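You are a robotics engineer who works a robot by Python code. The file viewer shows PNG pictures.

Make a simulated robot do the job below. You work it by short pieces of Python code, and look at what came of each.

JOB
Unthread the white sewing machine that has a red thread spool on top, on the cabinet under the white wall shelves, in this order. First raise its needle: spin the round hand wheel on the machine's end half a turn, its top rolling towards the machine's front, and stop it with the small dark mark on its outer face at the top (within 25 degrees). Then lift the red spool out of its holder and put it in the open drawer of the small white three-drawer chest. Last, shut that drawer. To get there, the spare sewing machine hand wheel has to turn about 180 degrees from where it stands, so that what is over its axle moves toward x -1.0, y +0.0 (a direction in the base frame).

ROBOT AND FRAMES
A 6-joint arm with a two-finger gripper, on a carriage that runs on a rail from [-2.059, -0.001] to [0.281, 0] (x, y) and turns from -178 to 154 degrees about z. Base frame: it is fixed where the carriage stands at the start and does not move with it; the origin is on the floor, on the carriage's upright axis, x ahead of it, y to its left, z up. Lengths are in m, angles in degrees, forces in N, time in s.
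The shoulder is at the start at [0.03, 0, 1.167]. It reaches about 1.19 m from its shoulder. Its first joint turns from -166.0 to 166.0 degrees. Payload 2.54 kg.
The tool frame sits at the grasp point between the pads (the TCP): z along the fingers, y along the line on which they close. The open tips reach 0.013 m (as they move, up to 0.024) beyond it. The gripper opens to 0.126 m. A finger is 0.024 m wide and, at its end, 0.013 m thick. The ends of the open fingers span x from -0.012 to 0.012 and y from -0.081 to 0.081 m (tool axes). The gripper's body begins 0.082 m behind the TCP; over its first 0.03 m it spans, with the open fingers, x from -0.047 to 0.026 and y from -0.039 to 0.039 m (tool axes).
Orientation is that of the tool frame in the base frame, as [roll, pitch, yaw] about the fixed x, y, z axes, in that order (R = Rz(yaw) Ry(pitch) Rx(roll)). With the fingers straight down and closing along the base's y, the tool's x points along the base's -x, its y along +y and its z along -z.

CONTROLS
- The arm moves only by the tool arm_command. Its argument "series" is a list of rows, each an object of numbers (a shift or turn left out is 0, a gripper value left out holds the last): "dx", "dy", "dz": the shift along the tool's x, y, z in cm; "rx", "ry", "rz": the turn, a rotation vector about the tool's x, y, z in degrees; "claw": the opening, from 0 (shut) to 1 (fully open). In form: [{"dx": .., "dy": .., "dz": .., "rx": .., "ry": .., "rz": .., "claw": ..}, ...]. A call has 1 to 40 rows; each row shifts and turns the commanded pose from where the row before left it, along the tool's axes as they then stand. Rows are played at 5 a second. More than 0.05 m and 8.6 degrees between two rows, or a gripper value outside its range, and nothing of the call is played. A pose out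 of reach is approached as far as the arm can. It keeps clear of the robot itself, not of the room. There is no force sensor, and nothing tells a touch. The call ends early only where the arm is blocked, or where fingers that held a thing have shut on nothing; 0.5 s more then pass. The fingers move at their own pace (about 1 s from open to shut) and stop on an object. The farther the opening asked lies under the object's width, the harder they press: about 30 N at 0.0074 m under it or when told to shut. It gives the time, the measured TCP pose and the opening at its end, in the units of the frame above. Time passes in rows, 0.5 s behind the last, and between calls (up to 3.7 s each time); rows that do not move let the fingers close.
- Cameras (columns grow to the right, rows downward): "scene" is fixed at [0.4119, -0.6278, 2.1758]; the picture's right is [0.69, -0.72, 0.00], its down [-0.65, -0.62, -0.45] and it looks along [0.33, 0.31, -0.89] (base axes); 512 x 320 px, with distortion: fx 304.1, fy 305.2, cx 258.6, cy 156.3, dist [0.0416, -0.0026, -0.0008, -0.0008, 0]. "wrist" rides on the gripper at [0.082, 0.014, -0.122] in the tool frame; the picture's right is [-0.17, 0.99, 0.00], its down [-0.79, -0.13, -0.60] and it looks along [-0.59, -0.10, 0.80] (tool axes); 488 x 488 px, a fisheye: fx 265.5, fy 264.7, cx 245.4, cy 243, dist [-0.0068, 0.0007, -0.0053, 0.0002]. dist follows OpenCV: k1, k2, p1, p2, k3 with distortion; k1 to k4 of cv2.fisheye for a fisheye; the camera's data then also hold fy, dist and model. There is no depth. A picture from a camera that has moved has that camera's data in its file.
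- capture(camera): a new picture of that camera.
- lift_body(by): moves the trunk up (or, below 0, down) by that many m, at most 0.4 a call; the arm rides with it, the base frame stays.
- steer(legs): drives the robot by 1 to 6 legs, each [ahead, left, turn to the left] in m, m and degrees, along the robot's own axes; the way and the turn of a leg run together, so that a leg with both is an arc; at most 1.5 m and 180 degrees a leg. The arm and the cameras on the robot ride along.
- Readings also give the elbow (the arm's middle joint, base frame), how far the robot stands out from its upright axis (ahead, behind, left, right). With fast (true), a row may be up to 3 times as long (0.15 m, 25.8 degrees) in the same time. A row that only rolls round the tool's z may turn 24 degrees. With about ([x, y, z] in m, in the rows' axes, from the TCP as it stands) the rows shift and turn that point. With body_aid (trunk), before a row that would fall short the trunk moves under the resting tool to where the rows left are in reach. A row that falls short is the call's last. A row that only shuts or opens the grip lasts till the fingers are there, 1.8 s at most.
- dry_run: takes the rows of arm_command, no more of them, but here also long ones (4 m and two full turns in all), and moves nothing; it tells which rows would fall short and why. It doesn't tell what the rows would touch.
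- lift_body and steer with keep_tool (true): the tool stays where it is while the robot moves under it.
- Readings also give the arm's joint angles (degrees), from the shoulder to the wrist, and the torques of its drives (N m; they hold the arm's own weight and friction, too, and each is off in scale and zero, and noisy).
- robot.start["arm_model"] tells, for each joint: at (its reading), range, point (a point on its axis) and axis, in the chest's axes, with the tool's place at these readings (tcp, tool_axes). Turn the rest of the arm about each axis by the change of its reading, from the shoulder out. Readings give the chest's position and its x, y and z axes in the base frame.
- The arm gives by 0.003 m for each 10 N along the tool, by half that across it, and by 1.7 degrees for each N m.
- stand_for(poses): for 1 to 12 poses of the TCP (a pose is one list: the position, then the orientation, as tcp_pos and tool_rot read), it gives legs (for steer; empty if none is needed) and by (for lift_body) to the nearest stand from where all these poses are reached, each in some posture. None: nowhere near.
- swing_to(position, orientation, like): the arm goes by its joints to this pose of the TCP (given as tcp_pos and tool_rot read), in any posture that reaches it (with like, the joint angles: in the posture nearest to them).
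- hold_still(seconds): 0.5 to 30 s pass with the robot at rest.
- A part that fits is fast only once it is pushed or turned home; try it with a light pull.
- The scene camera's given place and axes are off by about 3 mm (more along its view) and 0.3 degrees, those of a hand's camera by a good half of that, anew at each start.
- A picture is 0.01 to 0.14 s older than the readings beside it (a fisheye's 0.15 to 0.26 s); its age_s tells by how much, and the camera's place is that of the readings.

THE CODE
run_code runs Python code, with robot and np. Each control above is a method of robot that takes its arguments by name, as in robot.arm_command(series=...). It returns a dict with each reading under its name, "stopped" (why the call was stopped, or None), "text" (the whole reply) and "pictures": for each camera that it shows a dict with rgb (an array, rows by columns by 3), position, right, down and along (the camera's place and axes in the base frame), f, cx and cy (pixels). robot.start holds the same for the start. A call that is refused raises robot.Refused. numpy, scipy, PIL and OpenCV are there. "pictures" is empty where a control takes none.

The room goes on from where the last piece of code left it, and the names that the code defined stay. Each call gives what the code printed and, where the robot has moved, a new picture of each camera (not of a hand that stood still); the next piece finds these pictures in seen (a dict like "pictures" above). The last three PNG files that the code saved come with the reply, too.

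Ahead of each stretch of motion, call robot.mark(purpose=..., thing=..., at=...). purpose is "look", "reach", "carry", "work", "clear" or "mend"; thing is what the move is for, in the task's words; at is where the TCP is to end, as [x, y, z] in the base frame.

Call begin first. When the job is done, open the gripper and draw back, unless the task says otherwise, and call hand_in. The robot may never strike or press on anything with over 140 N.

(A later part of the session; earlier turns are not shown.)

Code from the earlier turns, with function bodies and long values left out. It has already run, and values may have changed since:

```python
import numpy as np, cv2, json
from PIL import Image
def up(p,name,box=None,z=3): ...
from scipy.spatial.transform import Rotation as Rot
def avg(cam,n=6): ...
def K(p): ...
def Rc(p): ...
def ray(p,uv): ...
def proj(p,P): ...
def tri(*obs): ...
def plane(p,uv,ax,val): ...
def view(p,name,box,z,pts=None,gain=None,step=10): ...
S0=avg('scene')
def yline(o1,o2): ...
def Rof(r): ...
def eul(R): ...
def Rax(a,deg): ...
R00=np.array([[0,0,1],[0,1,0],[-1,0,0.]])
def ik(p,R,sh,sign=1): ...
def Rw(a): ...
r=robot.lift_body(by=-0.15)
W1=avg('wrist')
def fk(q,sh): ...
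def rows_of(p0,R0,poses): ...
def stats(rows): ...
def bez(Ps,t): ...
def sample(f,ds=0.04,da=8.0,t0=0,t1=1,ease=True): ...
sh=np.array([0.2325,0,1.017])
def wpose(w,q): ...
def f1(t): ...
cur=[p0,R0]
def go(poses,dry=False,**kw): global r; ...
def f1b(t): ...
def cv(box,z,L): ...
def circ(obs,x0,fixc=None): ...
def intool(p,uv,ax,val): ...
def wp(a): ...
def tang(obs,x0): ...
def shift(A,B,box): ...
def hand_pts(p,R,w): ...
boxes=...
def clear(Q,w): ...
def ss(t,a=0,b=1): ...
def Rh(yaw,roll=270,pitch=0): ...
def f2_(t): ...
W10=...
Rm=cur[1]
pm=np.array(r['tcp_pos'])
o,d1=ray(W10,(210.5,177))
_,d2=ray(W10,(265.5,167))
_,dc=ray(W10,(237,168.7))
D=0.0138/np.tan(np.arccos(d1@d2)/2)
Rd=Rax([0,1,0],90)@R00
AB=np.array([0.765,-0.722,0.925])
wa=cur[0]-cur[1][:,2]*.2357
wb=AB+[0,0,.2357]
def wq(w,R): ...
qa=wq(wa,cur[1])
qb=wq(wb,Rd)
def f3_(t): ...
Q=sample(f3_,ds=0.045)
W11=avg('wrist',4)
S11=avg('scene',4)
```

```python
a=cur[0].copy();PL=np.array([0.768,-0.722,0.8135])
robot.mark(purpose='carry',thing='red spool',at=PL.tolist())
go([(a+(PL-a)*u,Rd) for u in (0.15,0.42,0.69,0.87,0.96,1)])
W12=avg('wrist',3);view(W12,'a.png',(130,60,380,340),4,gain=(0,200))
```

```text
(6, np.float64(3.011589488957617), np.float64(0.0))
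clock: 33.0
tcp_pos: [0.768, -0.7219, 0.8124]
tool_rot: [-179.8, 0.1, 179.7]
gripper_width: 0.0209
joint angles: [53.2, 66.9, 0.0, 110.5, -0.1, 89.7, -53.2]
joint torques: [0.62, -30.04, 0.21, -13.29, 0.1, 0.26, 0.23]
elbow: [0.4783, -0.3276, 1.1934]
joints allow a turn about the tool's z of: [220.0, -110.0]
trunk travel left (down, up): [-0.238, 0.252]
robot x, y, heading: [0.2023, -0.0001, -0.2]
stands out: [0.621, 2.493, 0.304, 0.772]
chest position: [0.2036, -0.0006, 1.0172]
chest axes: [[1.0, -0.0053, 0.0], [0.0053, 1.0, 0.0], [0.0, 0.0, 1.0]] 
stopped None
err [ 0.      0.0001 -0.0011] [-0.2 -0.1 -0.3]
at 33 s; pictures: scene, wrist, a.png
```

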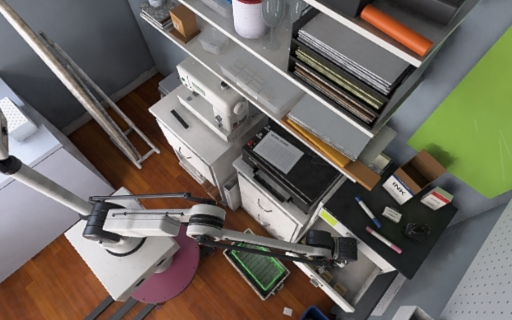

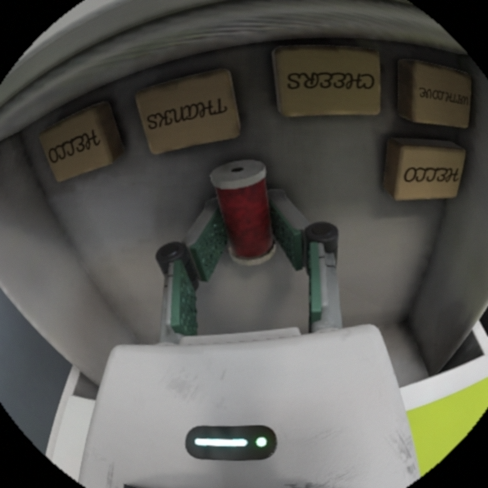

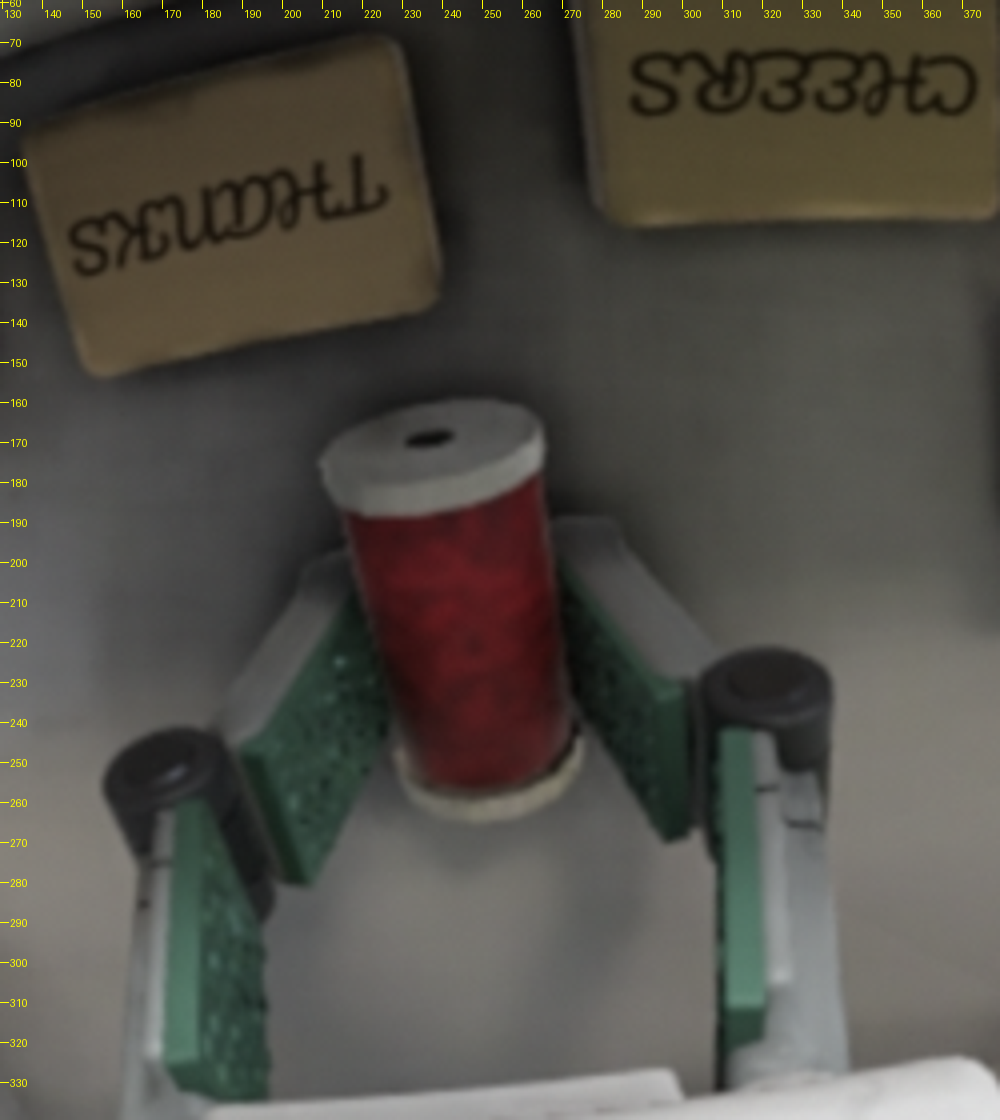

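```python
print('stamp top',tri((W11,(340.5,148)),(W12,(394.5,199.5))),tri((W11,(122,136.5)),(W12,(57.5,182))))
print('stamp bottom',tri((W11,(169,117)),(W12,(125,147))))
print('floor back corner',tri((W11,(377,263)),(W12,(405,322))))
view(W12,'a.png',(30,90,140,200),8,gain=(0,130))
Rp=Rax([0,1,0],45)@R00
PU=np.array([0.60,-0.672,0.852]);up1=PL+[0,0,0.075]
def f4_(t):
    p=bez([up1,up1+[0,0,0.085],[0.60,-0.68,1.0],[0.52,-0.672,0.87],PU],t)
    return p,Rax([0,1,0],90-45*ss(t,0.05,0.9))@R00
Q=[(p,R,max(0.12,0.4-0.05*i)) for i,(p,R) in enumerate(sample(f4_,ds=0.04))]
clear(Q,.05)
for e in Q: print(e[0].round(3),ik(e[0],e[1],sh))
clear([(np.array([0.824,-0.672,0.852]),Rp)],.015)
go([(PL+[0,0,.04],Rd),(up1,Rd)]+Q+[(np.array([0.828,-0.672,0.852]),Rp)],dry=True)
```

```text
stamp top (array([ 0.7644, -0.6298,  0.8041]), [0.0002, 0.0002]) (array([ 0.7147, -0.8382,  0.8007]), [0.0003, 0.0003])
stamp bottom (array([ 0.7118, -0.7923,  0.7777]), [0.0004, 0.0004])
floor back corner (array([ 0.9527, -0.5584,  0.7754]), [0.0009, 0.0009])
{'chest': (0.031, 0), 'front': (0.022, 9), 'side1': (0.075, 9), 'side2': (0.106, 0)}
[ 0.765 -0.721  0.906] [ 53.6  61.6   0.  102.3   0.   90.  -53.6]
[ 0.745 -0.716  0.934] [ 55.   56.5   0.  103.2   1.9  88.7 -55. ]
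[ 0.713 -0.709  0.949] [ 57.6  50.4   0.  106.8   6.4  86.  -57.8]
[ 0.679 -0.701  0.953] [ 61.   45.2   0.  111.4  12.5  83.2 -61.8]
[ 0.646 -0.694  0.949] [ 64.7  41.6   0.  116.3  19.5  81.1 -66.3]
[ 0.616 -0.687  0.937] [ 68.4  39.9   0.  121.5  26.8  79.9 -70.8]
[ 0.591 -0.681  0.919] [ 72.   39.9   0.  127.2  34.3  79.7 -75.2]
[ 0.573 -0.675  0.89 ] [ 75.   42.1   0.  133.6  41.5  79.9 -78.8]
[ 0.584 -0.672  0.859] [ 74.7  45.5   0.  137.6  44.   79.2 -79. ]
[ 0.6   -0.672  0.852] [ 73.4  46.5   0.  137.9  43.8  78.3 -78.1]
{'chest': (0.026, 0), 'front': (0.003, 0), 'side1': (0.057, 0)}
(13, np.float64(22.799951052579036), np.float64(7.1264))
every row is in reach
at 33 s; pictures: scene, wrist, a.png
```

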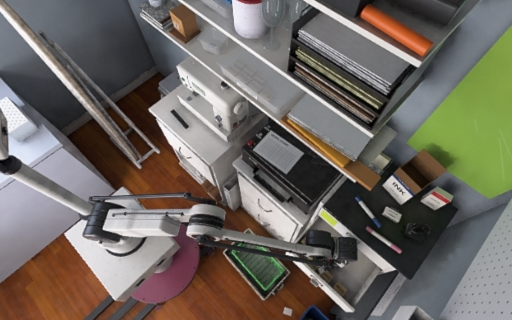

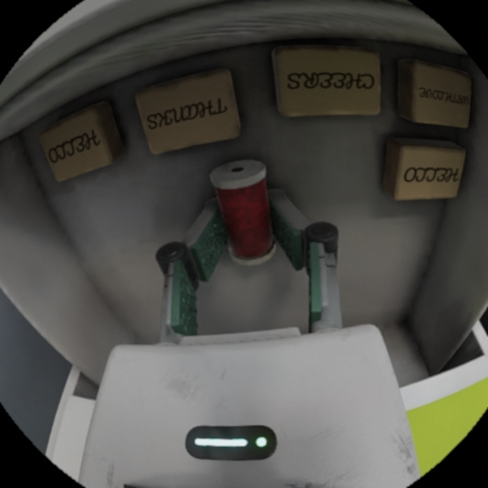

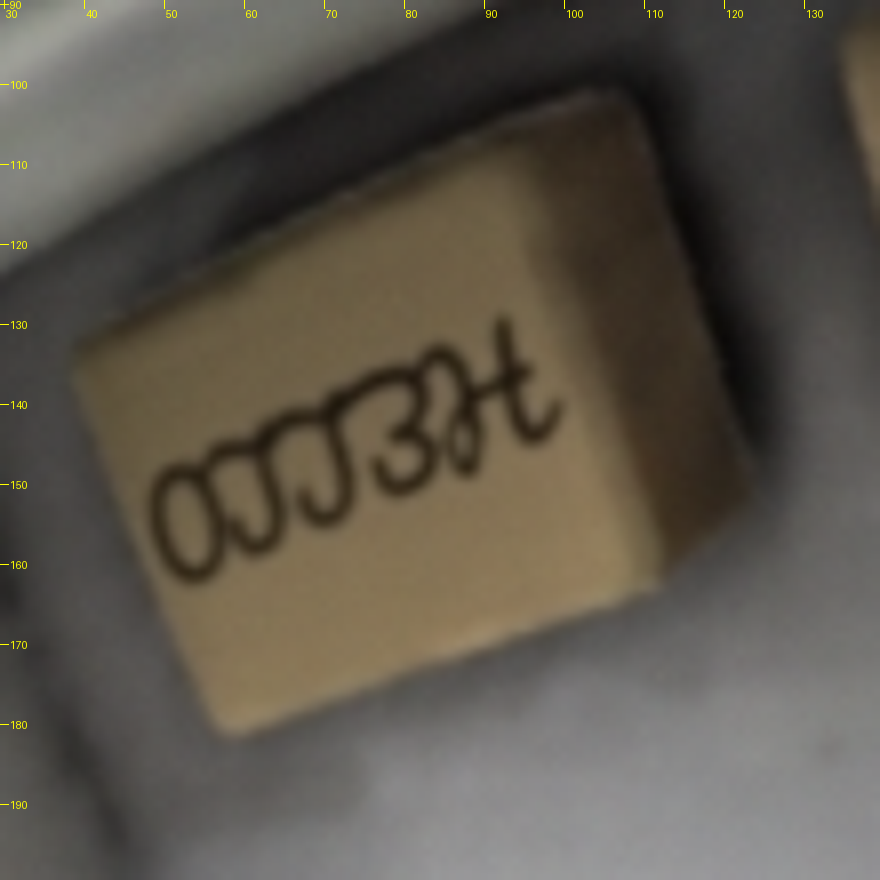

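```python
P2=PL-[0,0,0.006]
robot.mark(purpose='carry',thing='red spool',at=P2.tolist())
go([(P2,Rd),(P2,Rd,0.36)])
W13=avg('wrist',1);view(W13,'a.png',(100,60,400,340),3,gain=(0,200))
if r['stopped'] is None:
    PU=np.array([0.595,-0.672,0.852])
    Q=[(p,R,max(0.12,0.36-0.05*i)) for i,(p,R) in enumerate(sample(f4_,ds=0.04,ease=False))]
    robot.mark(purpose='clear',thing='red spool',at=Q[1][0].round(4).tolist())
    go([(P2+[0,0,.012],Rd),(P2+[0,0,.043],Rd),(up1,Rd)]+Q[:2])
    W14=avg('wrist',1);view(W14,'b.png',(0,0,488,360),2.5,step=50)
```

```text
(2, np.float64(0.6), np.float64(0.0))
clock: 38.3
tcp_pos: [0.7683, -0.7222, 0.8102]
tool_rot: [-179.8, 0.1, 179.7]
gripper_width: 0.0452
joint angles: [53.2, 67.2, 0.0, 110.7, -0.1, 89.7, -53.3]
joint torques: [1.17, -28.69, 0.46, -11.58, -0.11, 0.23, 0.26]
elbow: [0.4751, -0.3326, 1.1922]
joints allow a turn about the tool's z of: [220.0, -110.0]
trunk travel left (down, up): [-0.238, 0.252]
robot x, y, heading: [0.2023, -0.0001, -0.2]
stands out: [0.62, 2.493, 0.305, 0.773]
chest position: [0.2034, -0.0003, 1.0172]
chest axes: [[1.0, -0.0052, 0.0002], [0.0052, 1.0, -0.0003], [-0.0002, 0.0003, 1.0]] 
stopped None
err [ 0.0003 -0.0002  0.0027] [-0.2 -0.1 -0.3]
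(5, np.float64(3.9506821917233483), np.float64(5.022))
clock: 40.1
tcp_pos: [0.7225, -0.7122, 0.9467]
tool_rot: [-179.9, 6.0, 179.9]
gripper_width: 0.0378
joint angles: [56.6, 52.0, 0.0, 105.7, 4.9, 86.6, -56.9]
joint torques: [0.55, -28.3, 0.29, -14.02, 0.08, 0.18, 0.34]
elbow: [0.4265, -0.2936, 1.2938]
joints allow a turn about the tool's z of: [230.0, -110.0]
trunk travel left (down, up): [-0.238, 0.252]
robot x, y, heading: [0.2023, -0.0001, -0.2]
stands out: [0.559, 2.493, 0.304, 0.762]
chest position: [0.2037, -0.0007, 1.0172]
chest axes: [[1.0, -0.0052, -0.0001], [0.0052, 1.0, 0.0001], [0.0001, -0.0001, 1.0]] 
stopped None
err [ 0.0006 -0.0012  0.0004] [-0.1   0.01 -0.11]
at 40 s; pictures: scene, wrist, a.png, b.png
```

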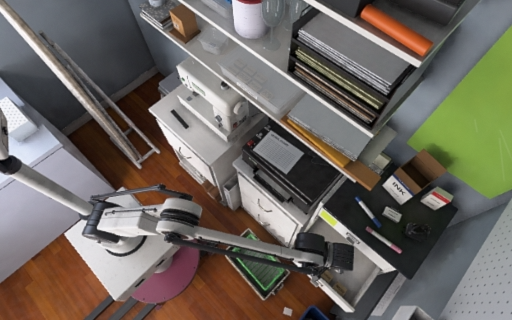

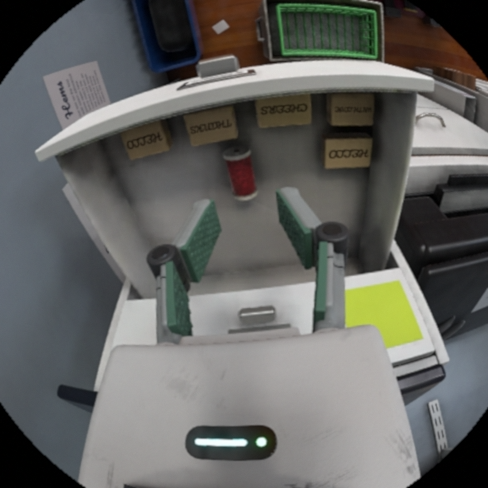

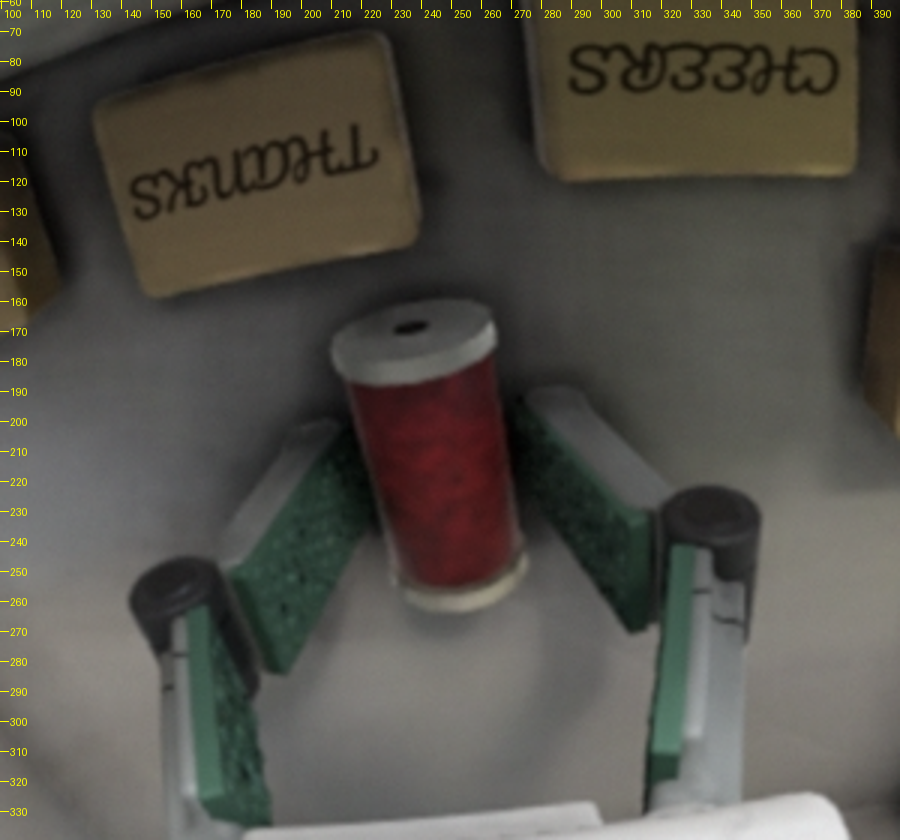

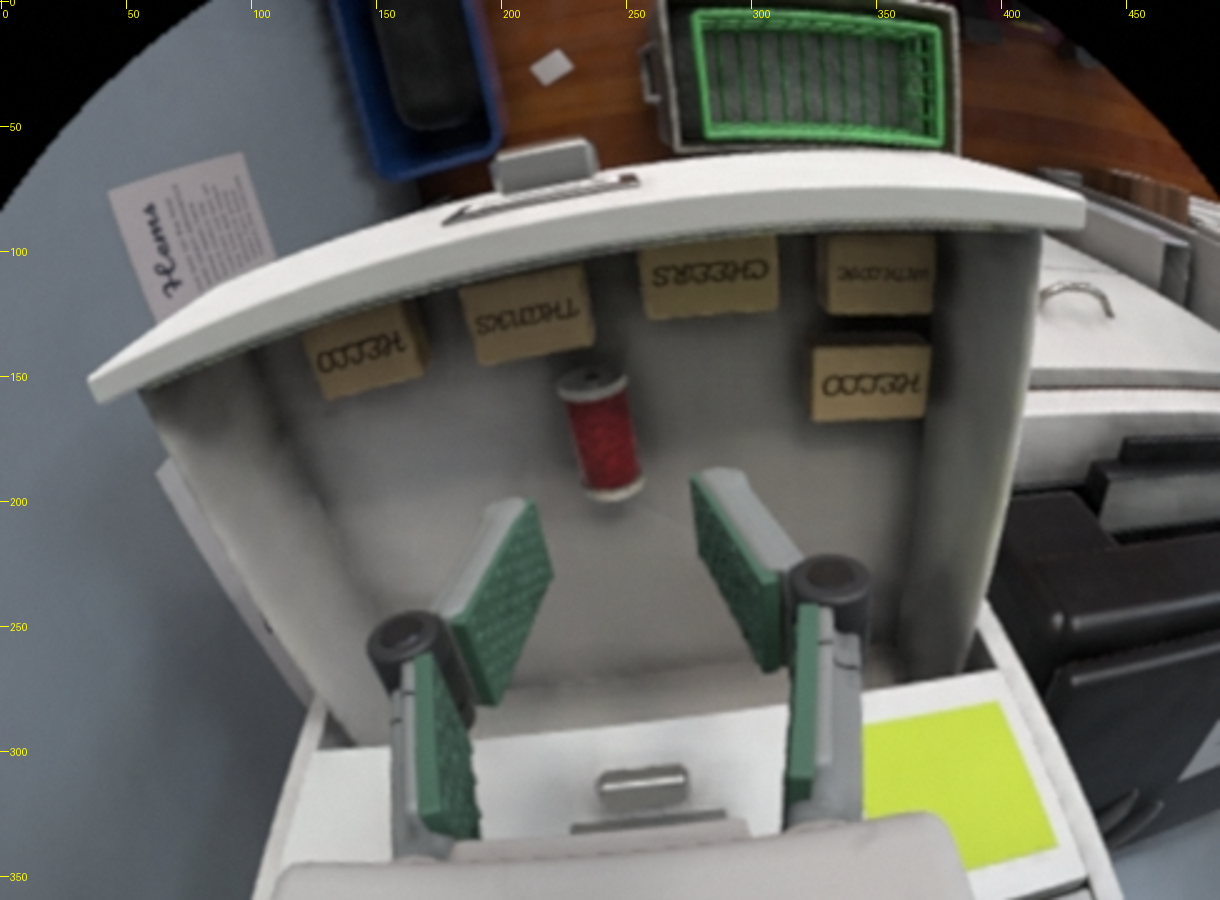

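```python
robot.mark(purpose='reach',thing='open drawer',at=[0.618,-0.672,0.852])
go(Q[2:]+[(np.array([x,-0.672,0.852]),Rp) for x in (0.61,0.618)])
if r['stopped'] is None:
    robot.mark(purpose='work',thing='open drawer',at=[0.826,-0.672,0.852])
    xs=[0.625,0.633,0.644]+list(np.linspace(0.658,0.798,10))+[0.808,0.814]
    go([(np.array([x,-0.672,0.852]),Rp) for x in xs])
W15=avg('wrist',3);S15=avg('scene',3)
view(W15,'a.png',(0,0,488,360),3,step=20);view(S15,'b.png',(280,180,420,300),8)
```

```text
(8, np.float64(3.973670209013325), np.float64(7.9821))
clock: 43.0
tcp_pos: [0.617, -0.672, 0.8533]
tool_rot: [-179.7, 44.9, -180.0]
gripper_width: 0.0142
joint angles: [71.7, 46.9, 0.0, 137.4, 43.5, 77.2, -77.2]
joint torques: [0.69, -24.75, 0.26, -10.18, 1.43, -0.16, 0.3]
elbow: [0.3323, -0.3111, 1.3251]
joints allow a turn about the tool's z of: [250.0, -90.0]
trunk travel left (down, up): [-0.238, 0.252]
robot x, y, heading: [0.2023, -0.0001, -0.2]
stands out: [0.444, 2.493, 0.304, 0.716]
chest position: [0.2035, -0.0005, 1.0172]
chest axes: [[1.0, -0.0052, 0.0], [0.0052, 1.0, 0.0], [0.0, 0.0, 1.0]] 
stopped None
err [-0.001   0.      0.0013] [-0.21  0.1  -0.21]
(15, np.float64(1.5554934972541674), np.float64(0.0))
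clock: 46.3
tcp_pos: [0.8131, -0.6734, 0.8537]
tool_rot: [-179.7, 44.9, -179.9]
gripper_width: 0.0142
joint angles: [58.0, 54.8, 0.0, 128.2, 40.2, 68.1, -66.4]
joint torques: [-0.56, -26.53, 0.01, -12.37, 1.89, -1.36, 0.28]
elbow: [0.4264, -0.3132, 1.2731]
joints allow a turn about the tool's z of: [230.0, -100.0]
trunk travel left (down, up): [-0.238, 0.252]
robot x, y, heading: [0.2023, -0.0001, -0.2]
stands out: [0.641, 2.493, 0.304, 0.72]
chest position: [0.2035, -0.0006, 1.0172]
chest axes: [[1.0, -0.0052, 0.0001], [0.0052, 1.0, 0.0], [-0.0001, 0.0, 1.0]] 
stopped None
err [-0.0009 -0.0014  0.0017] [-0.21  0.1  -0.11]
at 46 s; pictures: scene, wrist, a.png, b.png
```

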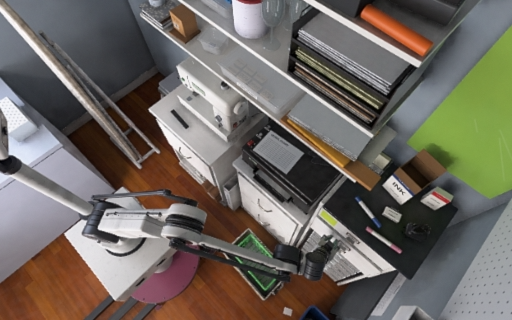

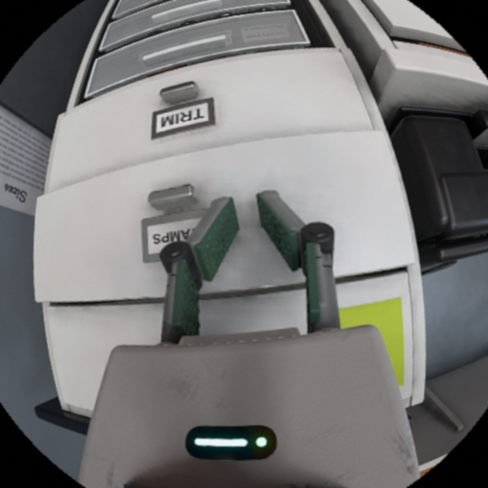

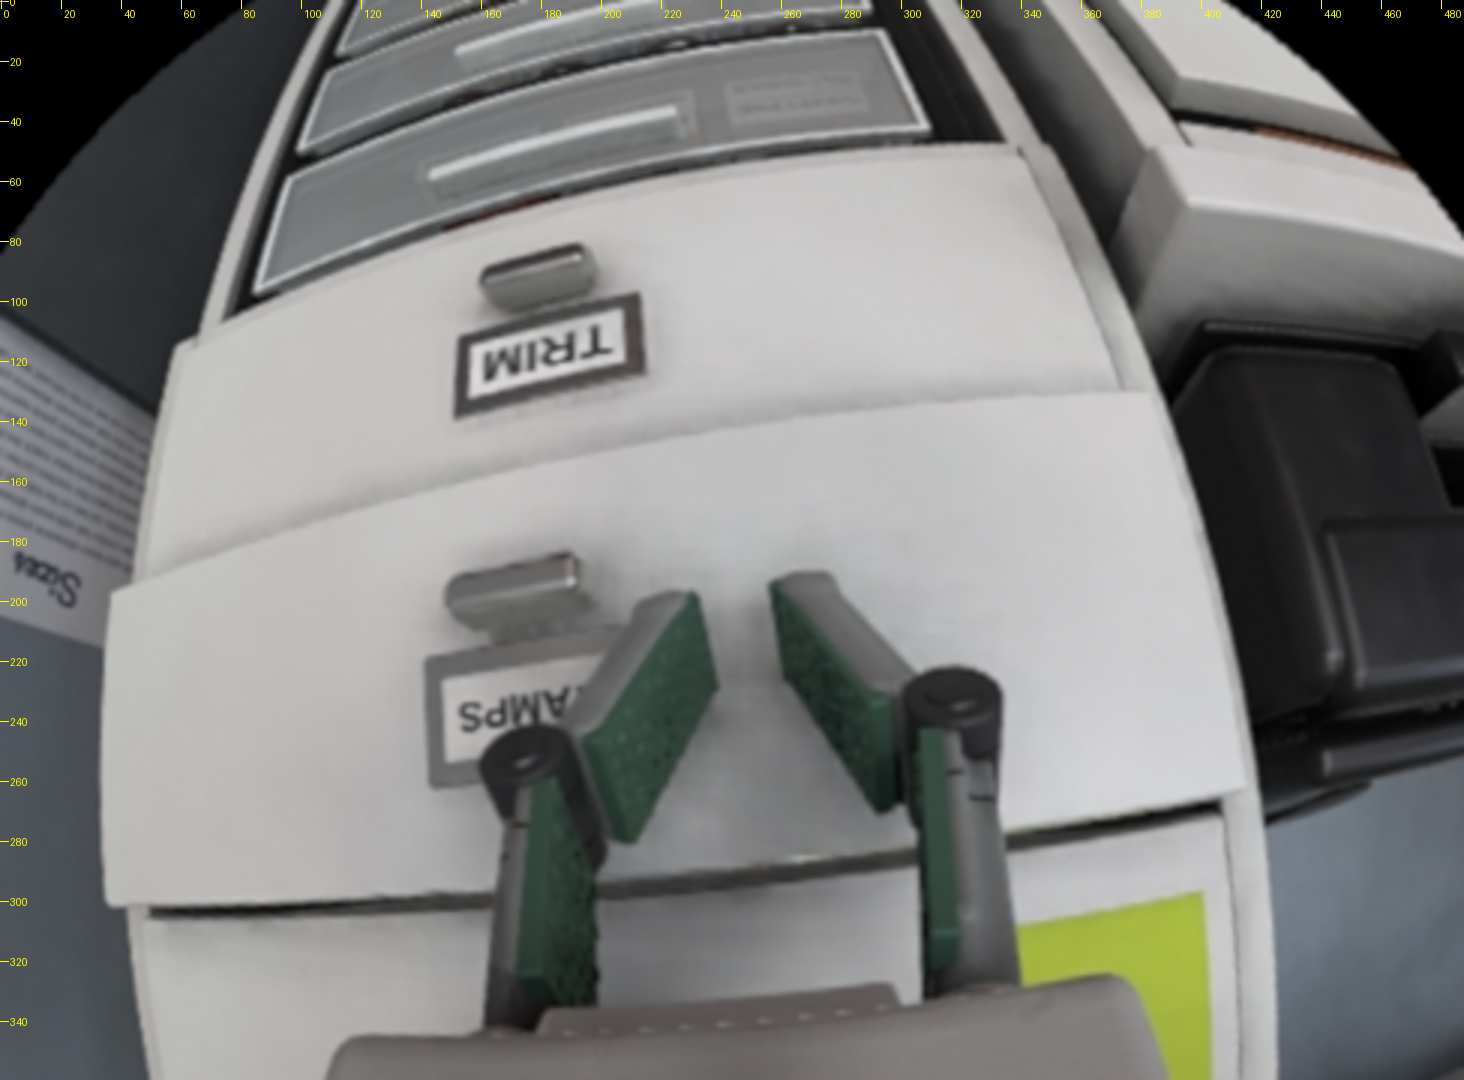

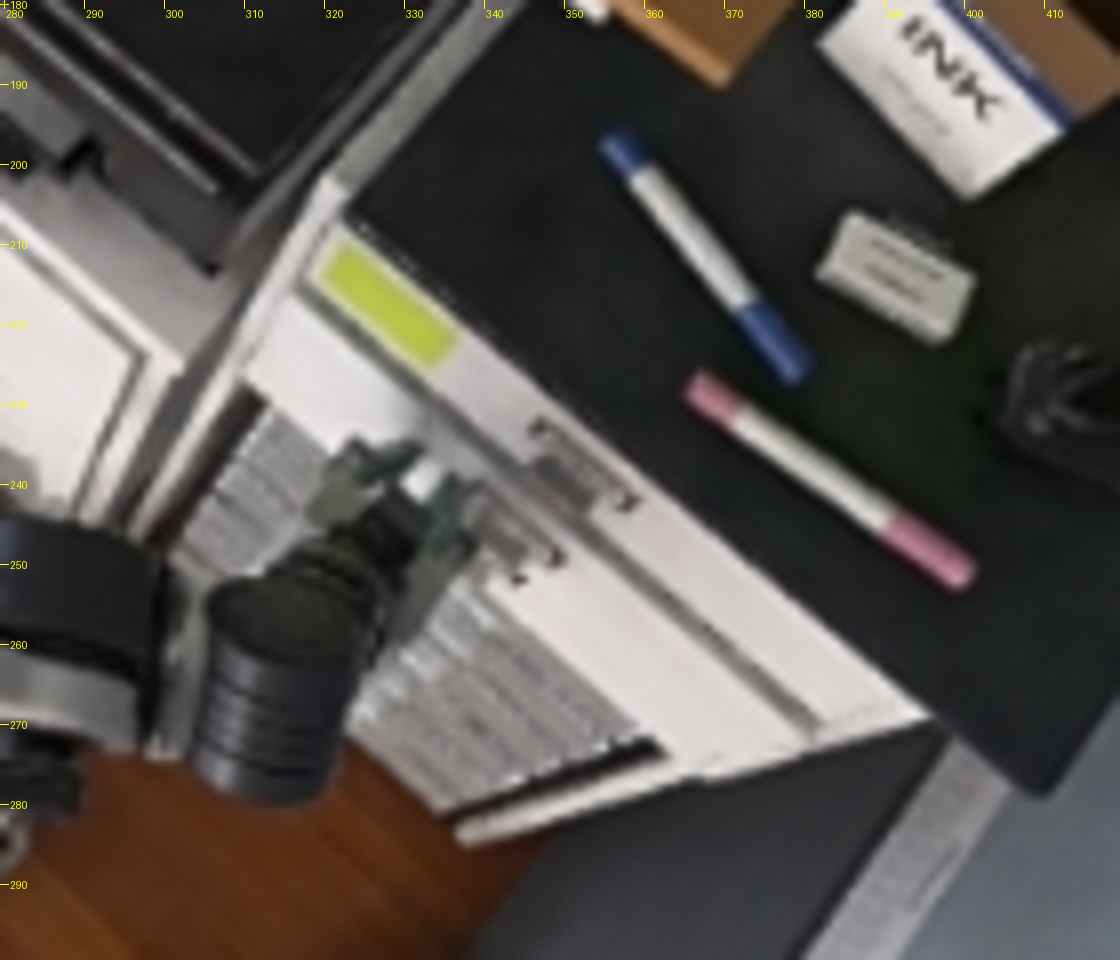

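```python
def wd(W,a,b,x): A,B=plane(W,a,0,x),plane(W,b,0,x);return A,B,np.linalg.norm(A-B)
t_=wd(W15,(48.5,306.5),(406.5,271),0.85);m_=wd(W15,(35,300.5),(414.5,262),0.85);print(t_,m_)
D=0.85-W15['position'][0];print('proud by',D*(1-t_[2]/m_[2]))
```

```text
(array([ 0.85  , -0.8714,  0.8896]), array([ 0.85  , -0.5638,  0.8904]), np.float64(0.3076010403103344)) (array([ 0.85  , -0.894 ,  0.8836]), array([ 0.85  , -0.5556,  0.885 ]), np.float64(0.3384028959686959))
proud by 0.01640202981640614
at 46 s; pictures: none, as the robot has not moved
```

```python
robot.mark(purpose='work',thing='open drawer',at=[0.831,-0.672,0.852])
go([(np.array([x,-0.672,0.852]),Rp) for x in (0.819,0.825,0.829,0.831)])
W16=avg('wrist',3)
view(W16,'a.png',(0,0,488,360),3,step=20,gain=(60,230))
```

```text
(4, np.float64(0.6000508145149043), np.float64(0.0))
clock: 47.3
tcp_pos: [0.826, -0.6728, 0.8539]
tool_rot: [-179.7, 44.9, -179.9]
gripper_width: 0.0142
joint angles: [57.3, 55.6, 0.0, 127.5, 40.0, 67.6, -65.8]
joint torques: [-4.98, -26.42, 0.18, -13.72, 2.72, -2.43, 0.41]
elbow: [0.4297, -0.3126, 1.2718]
joints allow a turn about the tool's z of: [230.0, -100.0]
trunk travel left (down, up): [-0.238, 0.252]
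robot x, y, heading: [0.2021, -0.0001, -0.2]
stands out: [0.653, 2.492, 0.304, 0.72]
chest position: [0.203, -0.0005, 1.0172]
chest axes: [[1.0, -0.0057, 0.0005], [0.0057, 1.0, -0.0001], [-0.0005, 0.0001, 1.0]] 
stopped None
err [-0.005  -0.0008  0.0019] [-0.21  0.1  -0.11]
at 47 s; pictures: scene, wrist, a.png
```

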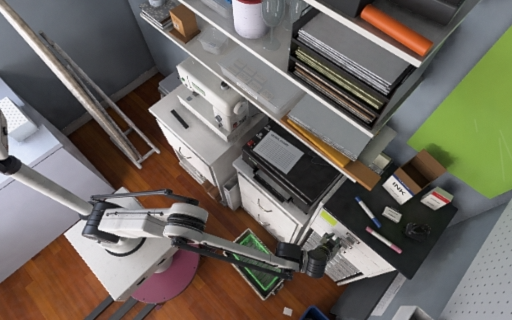

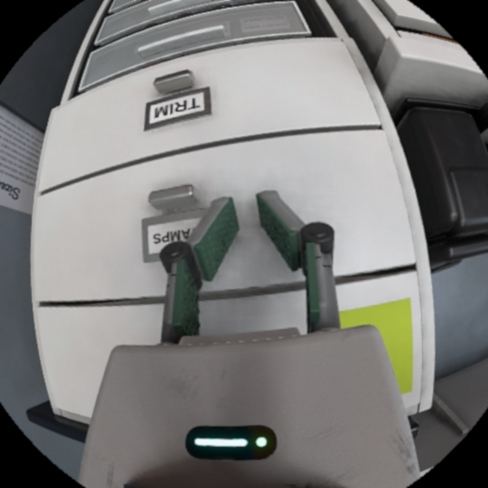

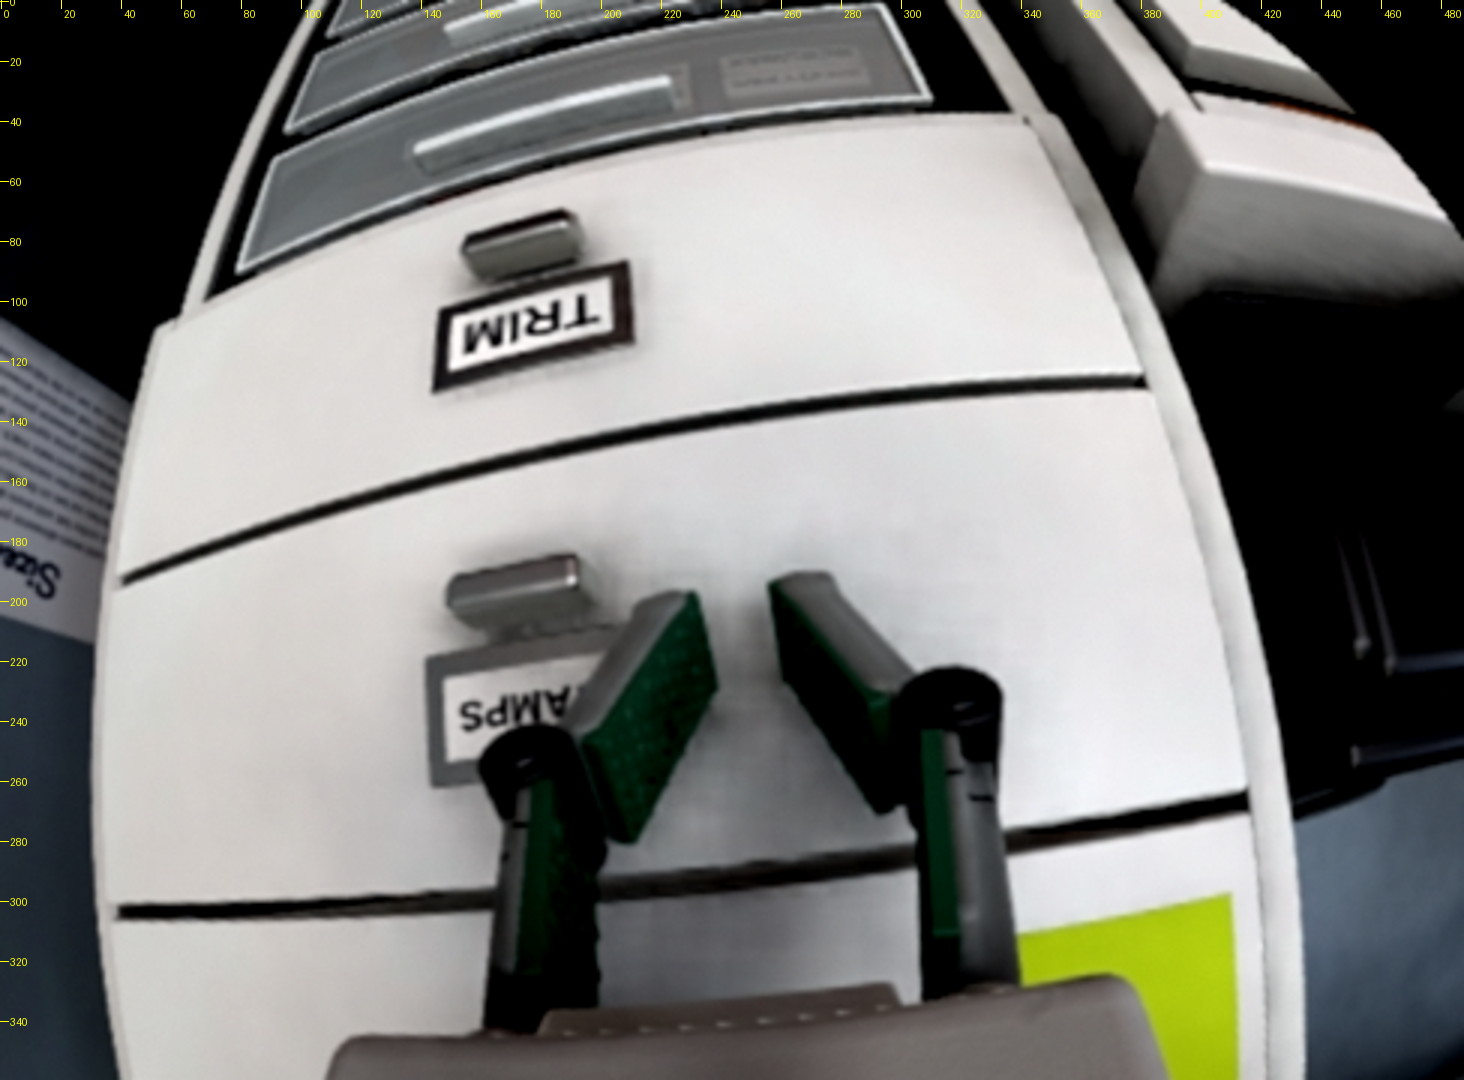

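```python
a=cur[0].copy();E=np.array([0.66,-0.63,0.95])
robot.mark(purpose='clear',thing='drawer',at=E.tolist())
Q=[(p,R,min(1,0.12+0.2*i)) for i,(p,R) in enumerate(sample(lambda t:(bez([a,a+[-0.09,0,0.01],E],t),Rp),ds=0.04))]
go(Q)
W17=avg('wrist',4);S17=avg('scene')
view(W17,'a.png',(0,0,488,400),2.5,step=50)
im=np.hstack([S0['rgb'][75:130,210:260],S17['rgb'][75:130,210:260]]);Image.fromarray(((im-40)*255/150).clip(0,255).astype(np.uint8)).resize((1600,880),Image.BICUBIC).save('b.png')
view(S17,'c.png',(130,0,480,320),4,step=50)
print(proj(S17,np.array([[0.974,0.015,0.9875+0.024],[0.974,0.015,0.9875-0.024]])))
```

```text
(7, np.float64(3.445636385343062), np.float64(0.0))
clock: 49.2
tcp_pos: [0.6595, -0.6286, 0.951]
tool_rot: [-180.0, 45.0, -179.9]
gripper_width: 0.1247
joint angles: [67.3, 35.9, 0.0, 129.5, 42.7, 74.3, -73.8]
joint torques: [0.93, -22.68, 0.02, -11.79, 1.41, -0.19, 0.25]
elbow: [0.3335, -0.2392, 1.3809]
joints allow a turn about the tool's z of: [240.0, -90.0]
trunk travel left (down, up): [-0.238, 0.252]
robot x, y, heading: [0.2023, -0.0001, -0.2]
stands out: [0.478, 2.493, 0.304, 0.708]
chest position: [0.2036, -0.0007, 1.0172]
chest axes: [[1.0, -0.0052, -0.0001], [0.0052, 1.0, 0.0001], [0.0001, -0.0001, 1.0]] 
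stopped None
err [-0.0005  0.0014  0.001 ] [-0.  -0.   0.1]
[[241.76630431 105.27542107]
 [242.26536839 111.27979075]]
at 49 s; pictures: scene, wrist, a.png, b.png, c.png
```

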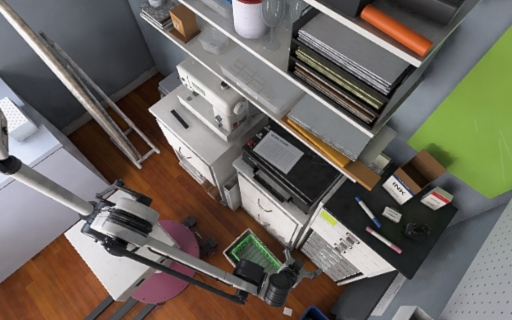

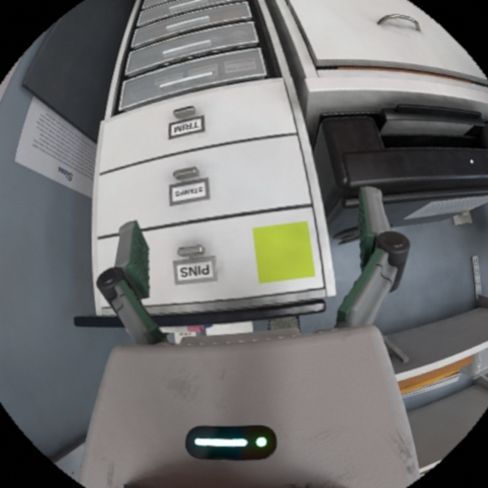

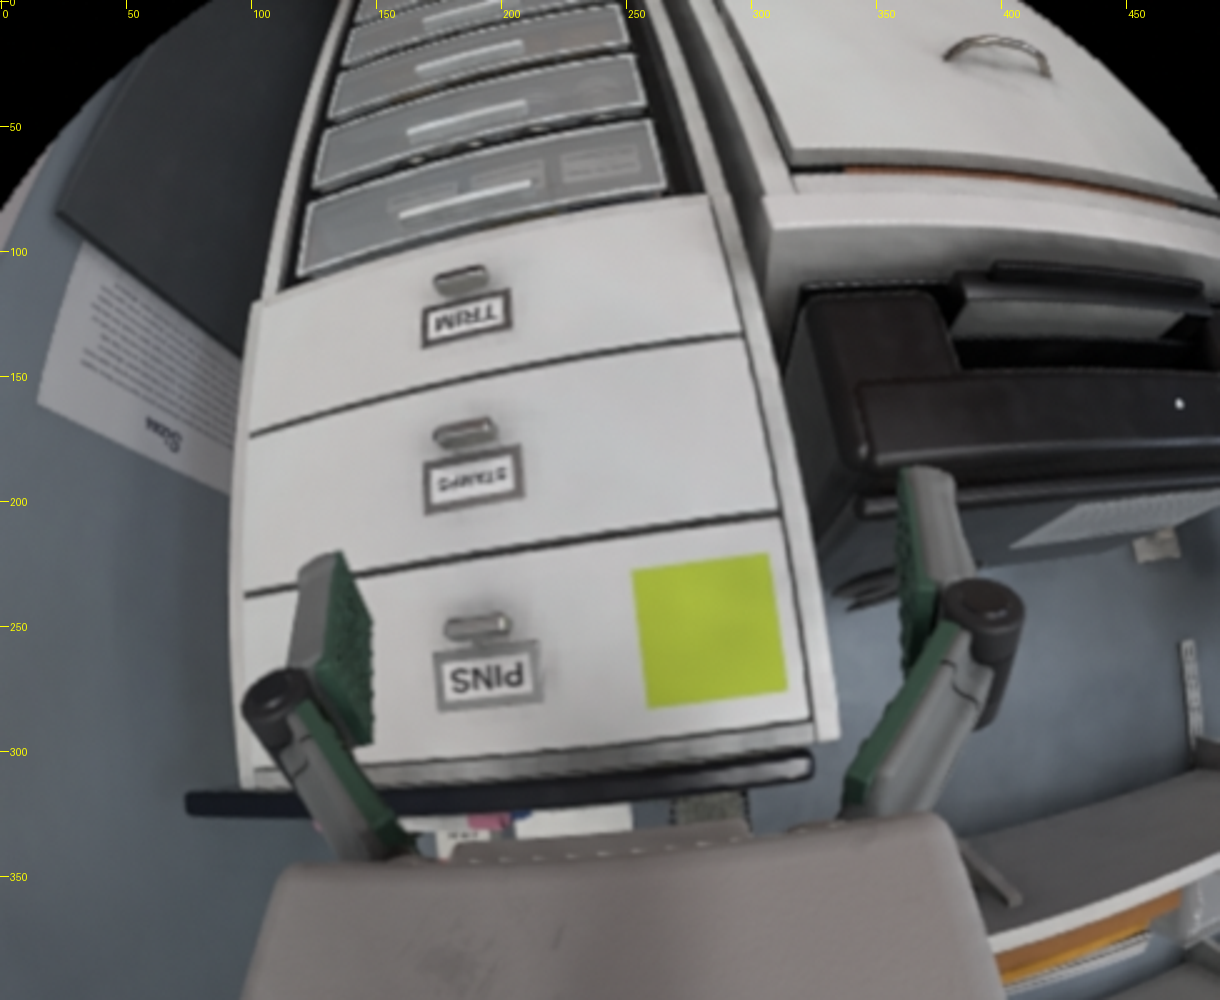

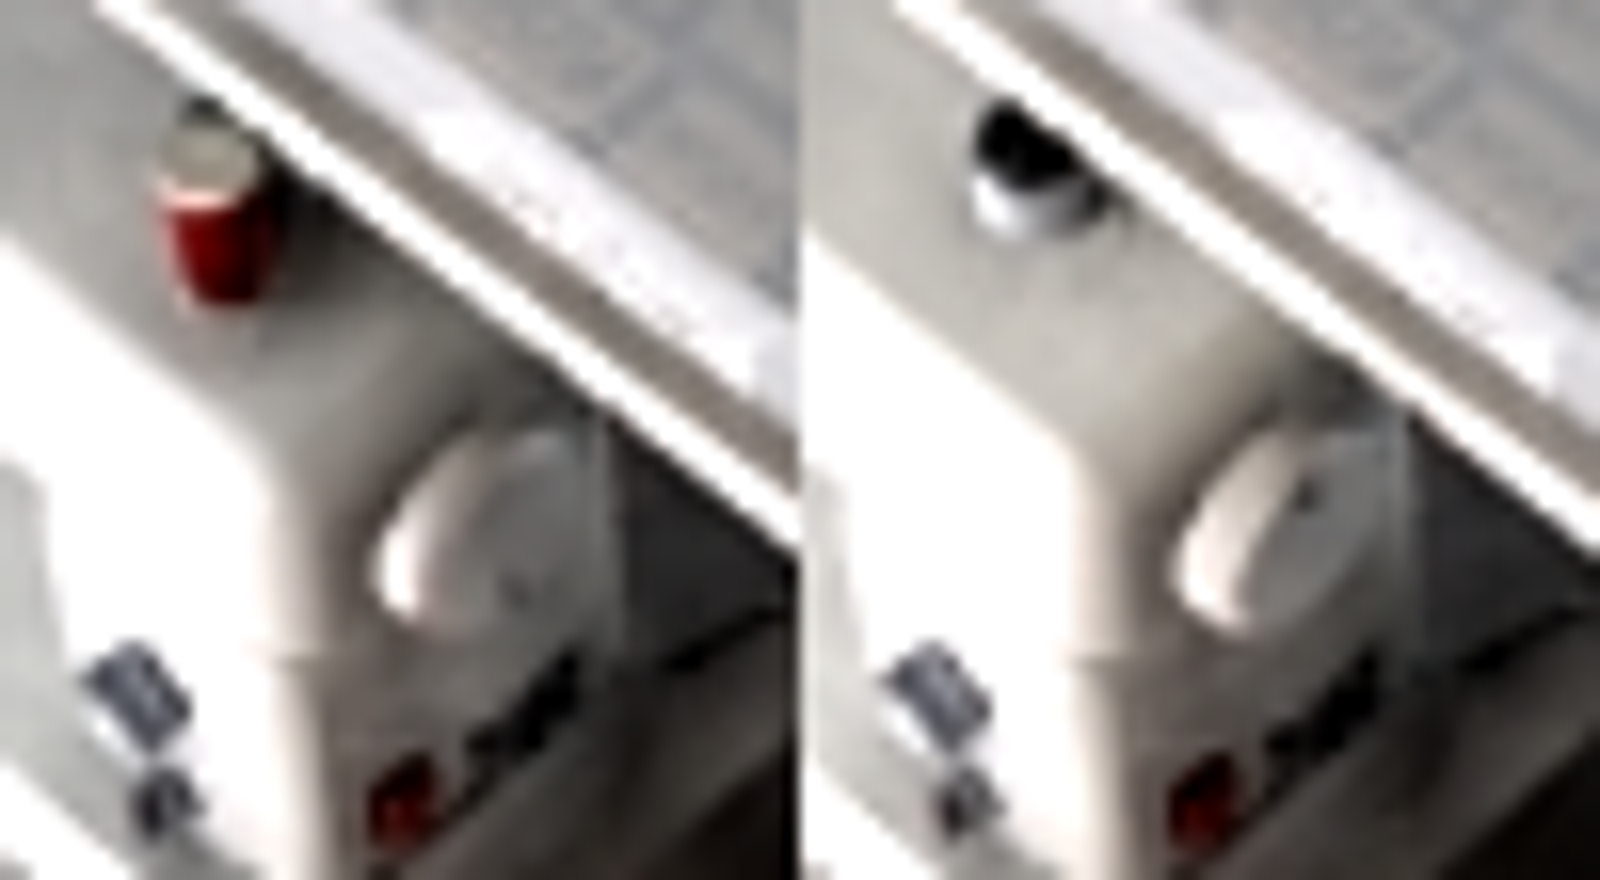

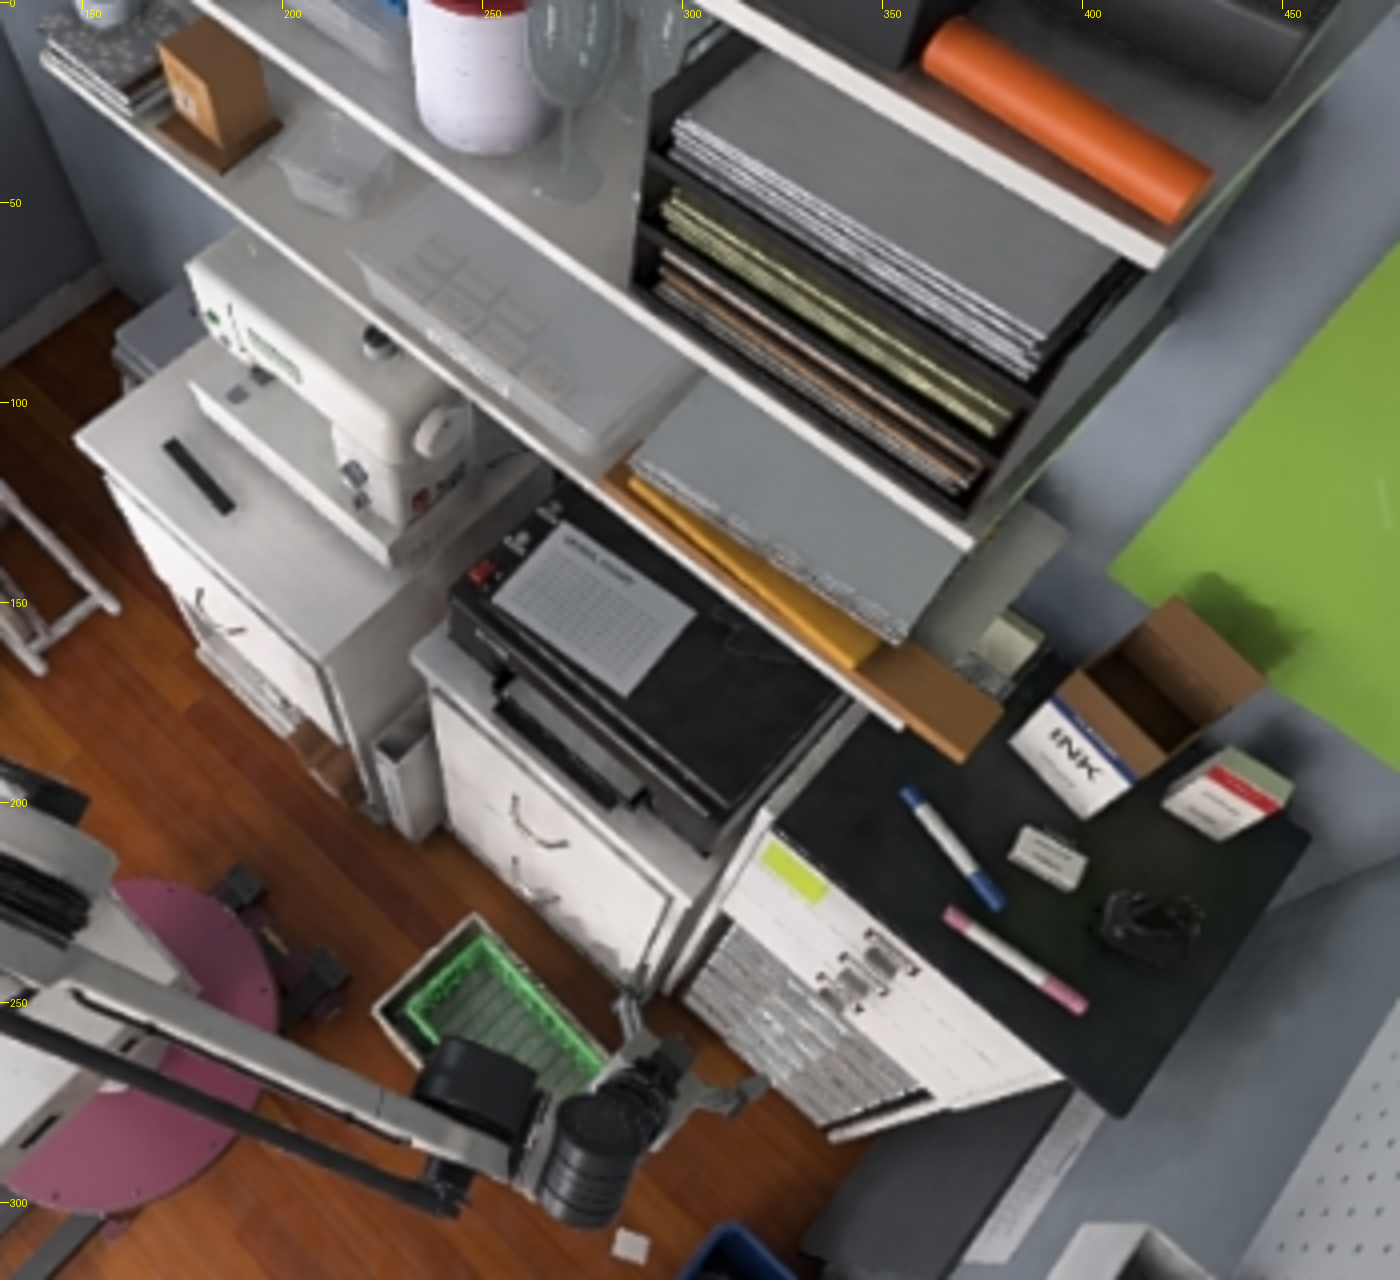

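Request:
hand_in()

```text
Handed in.
```

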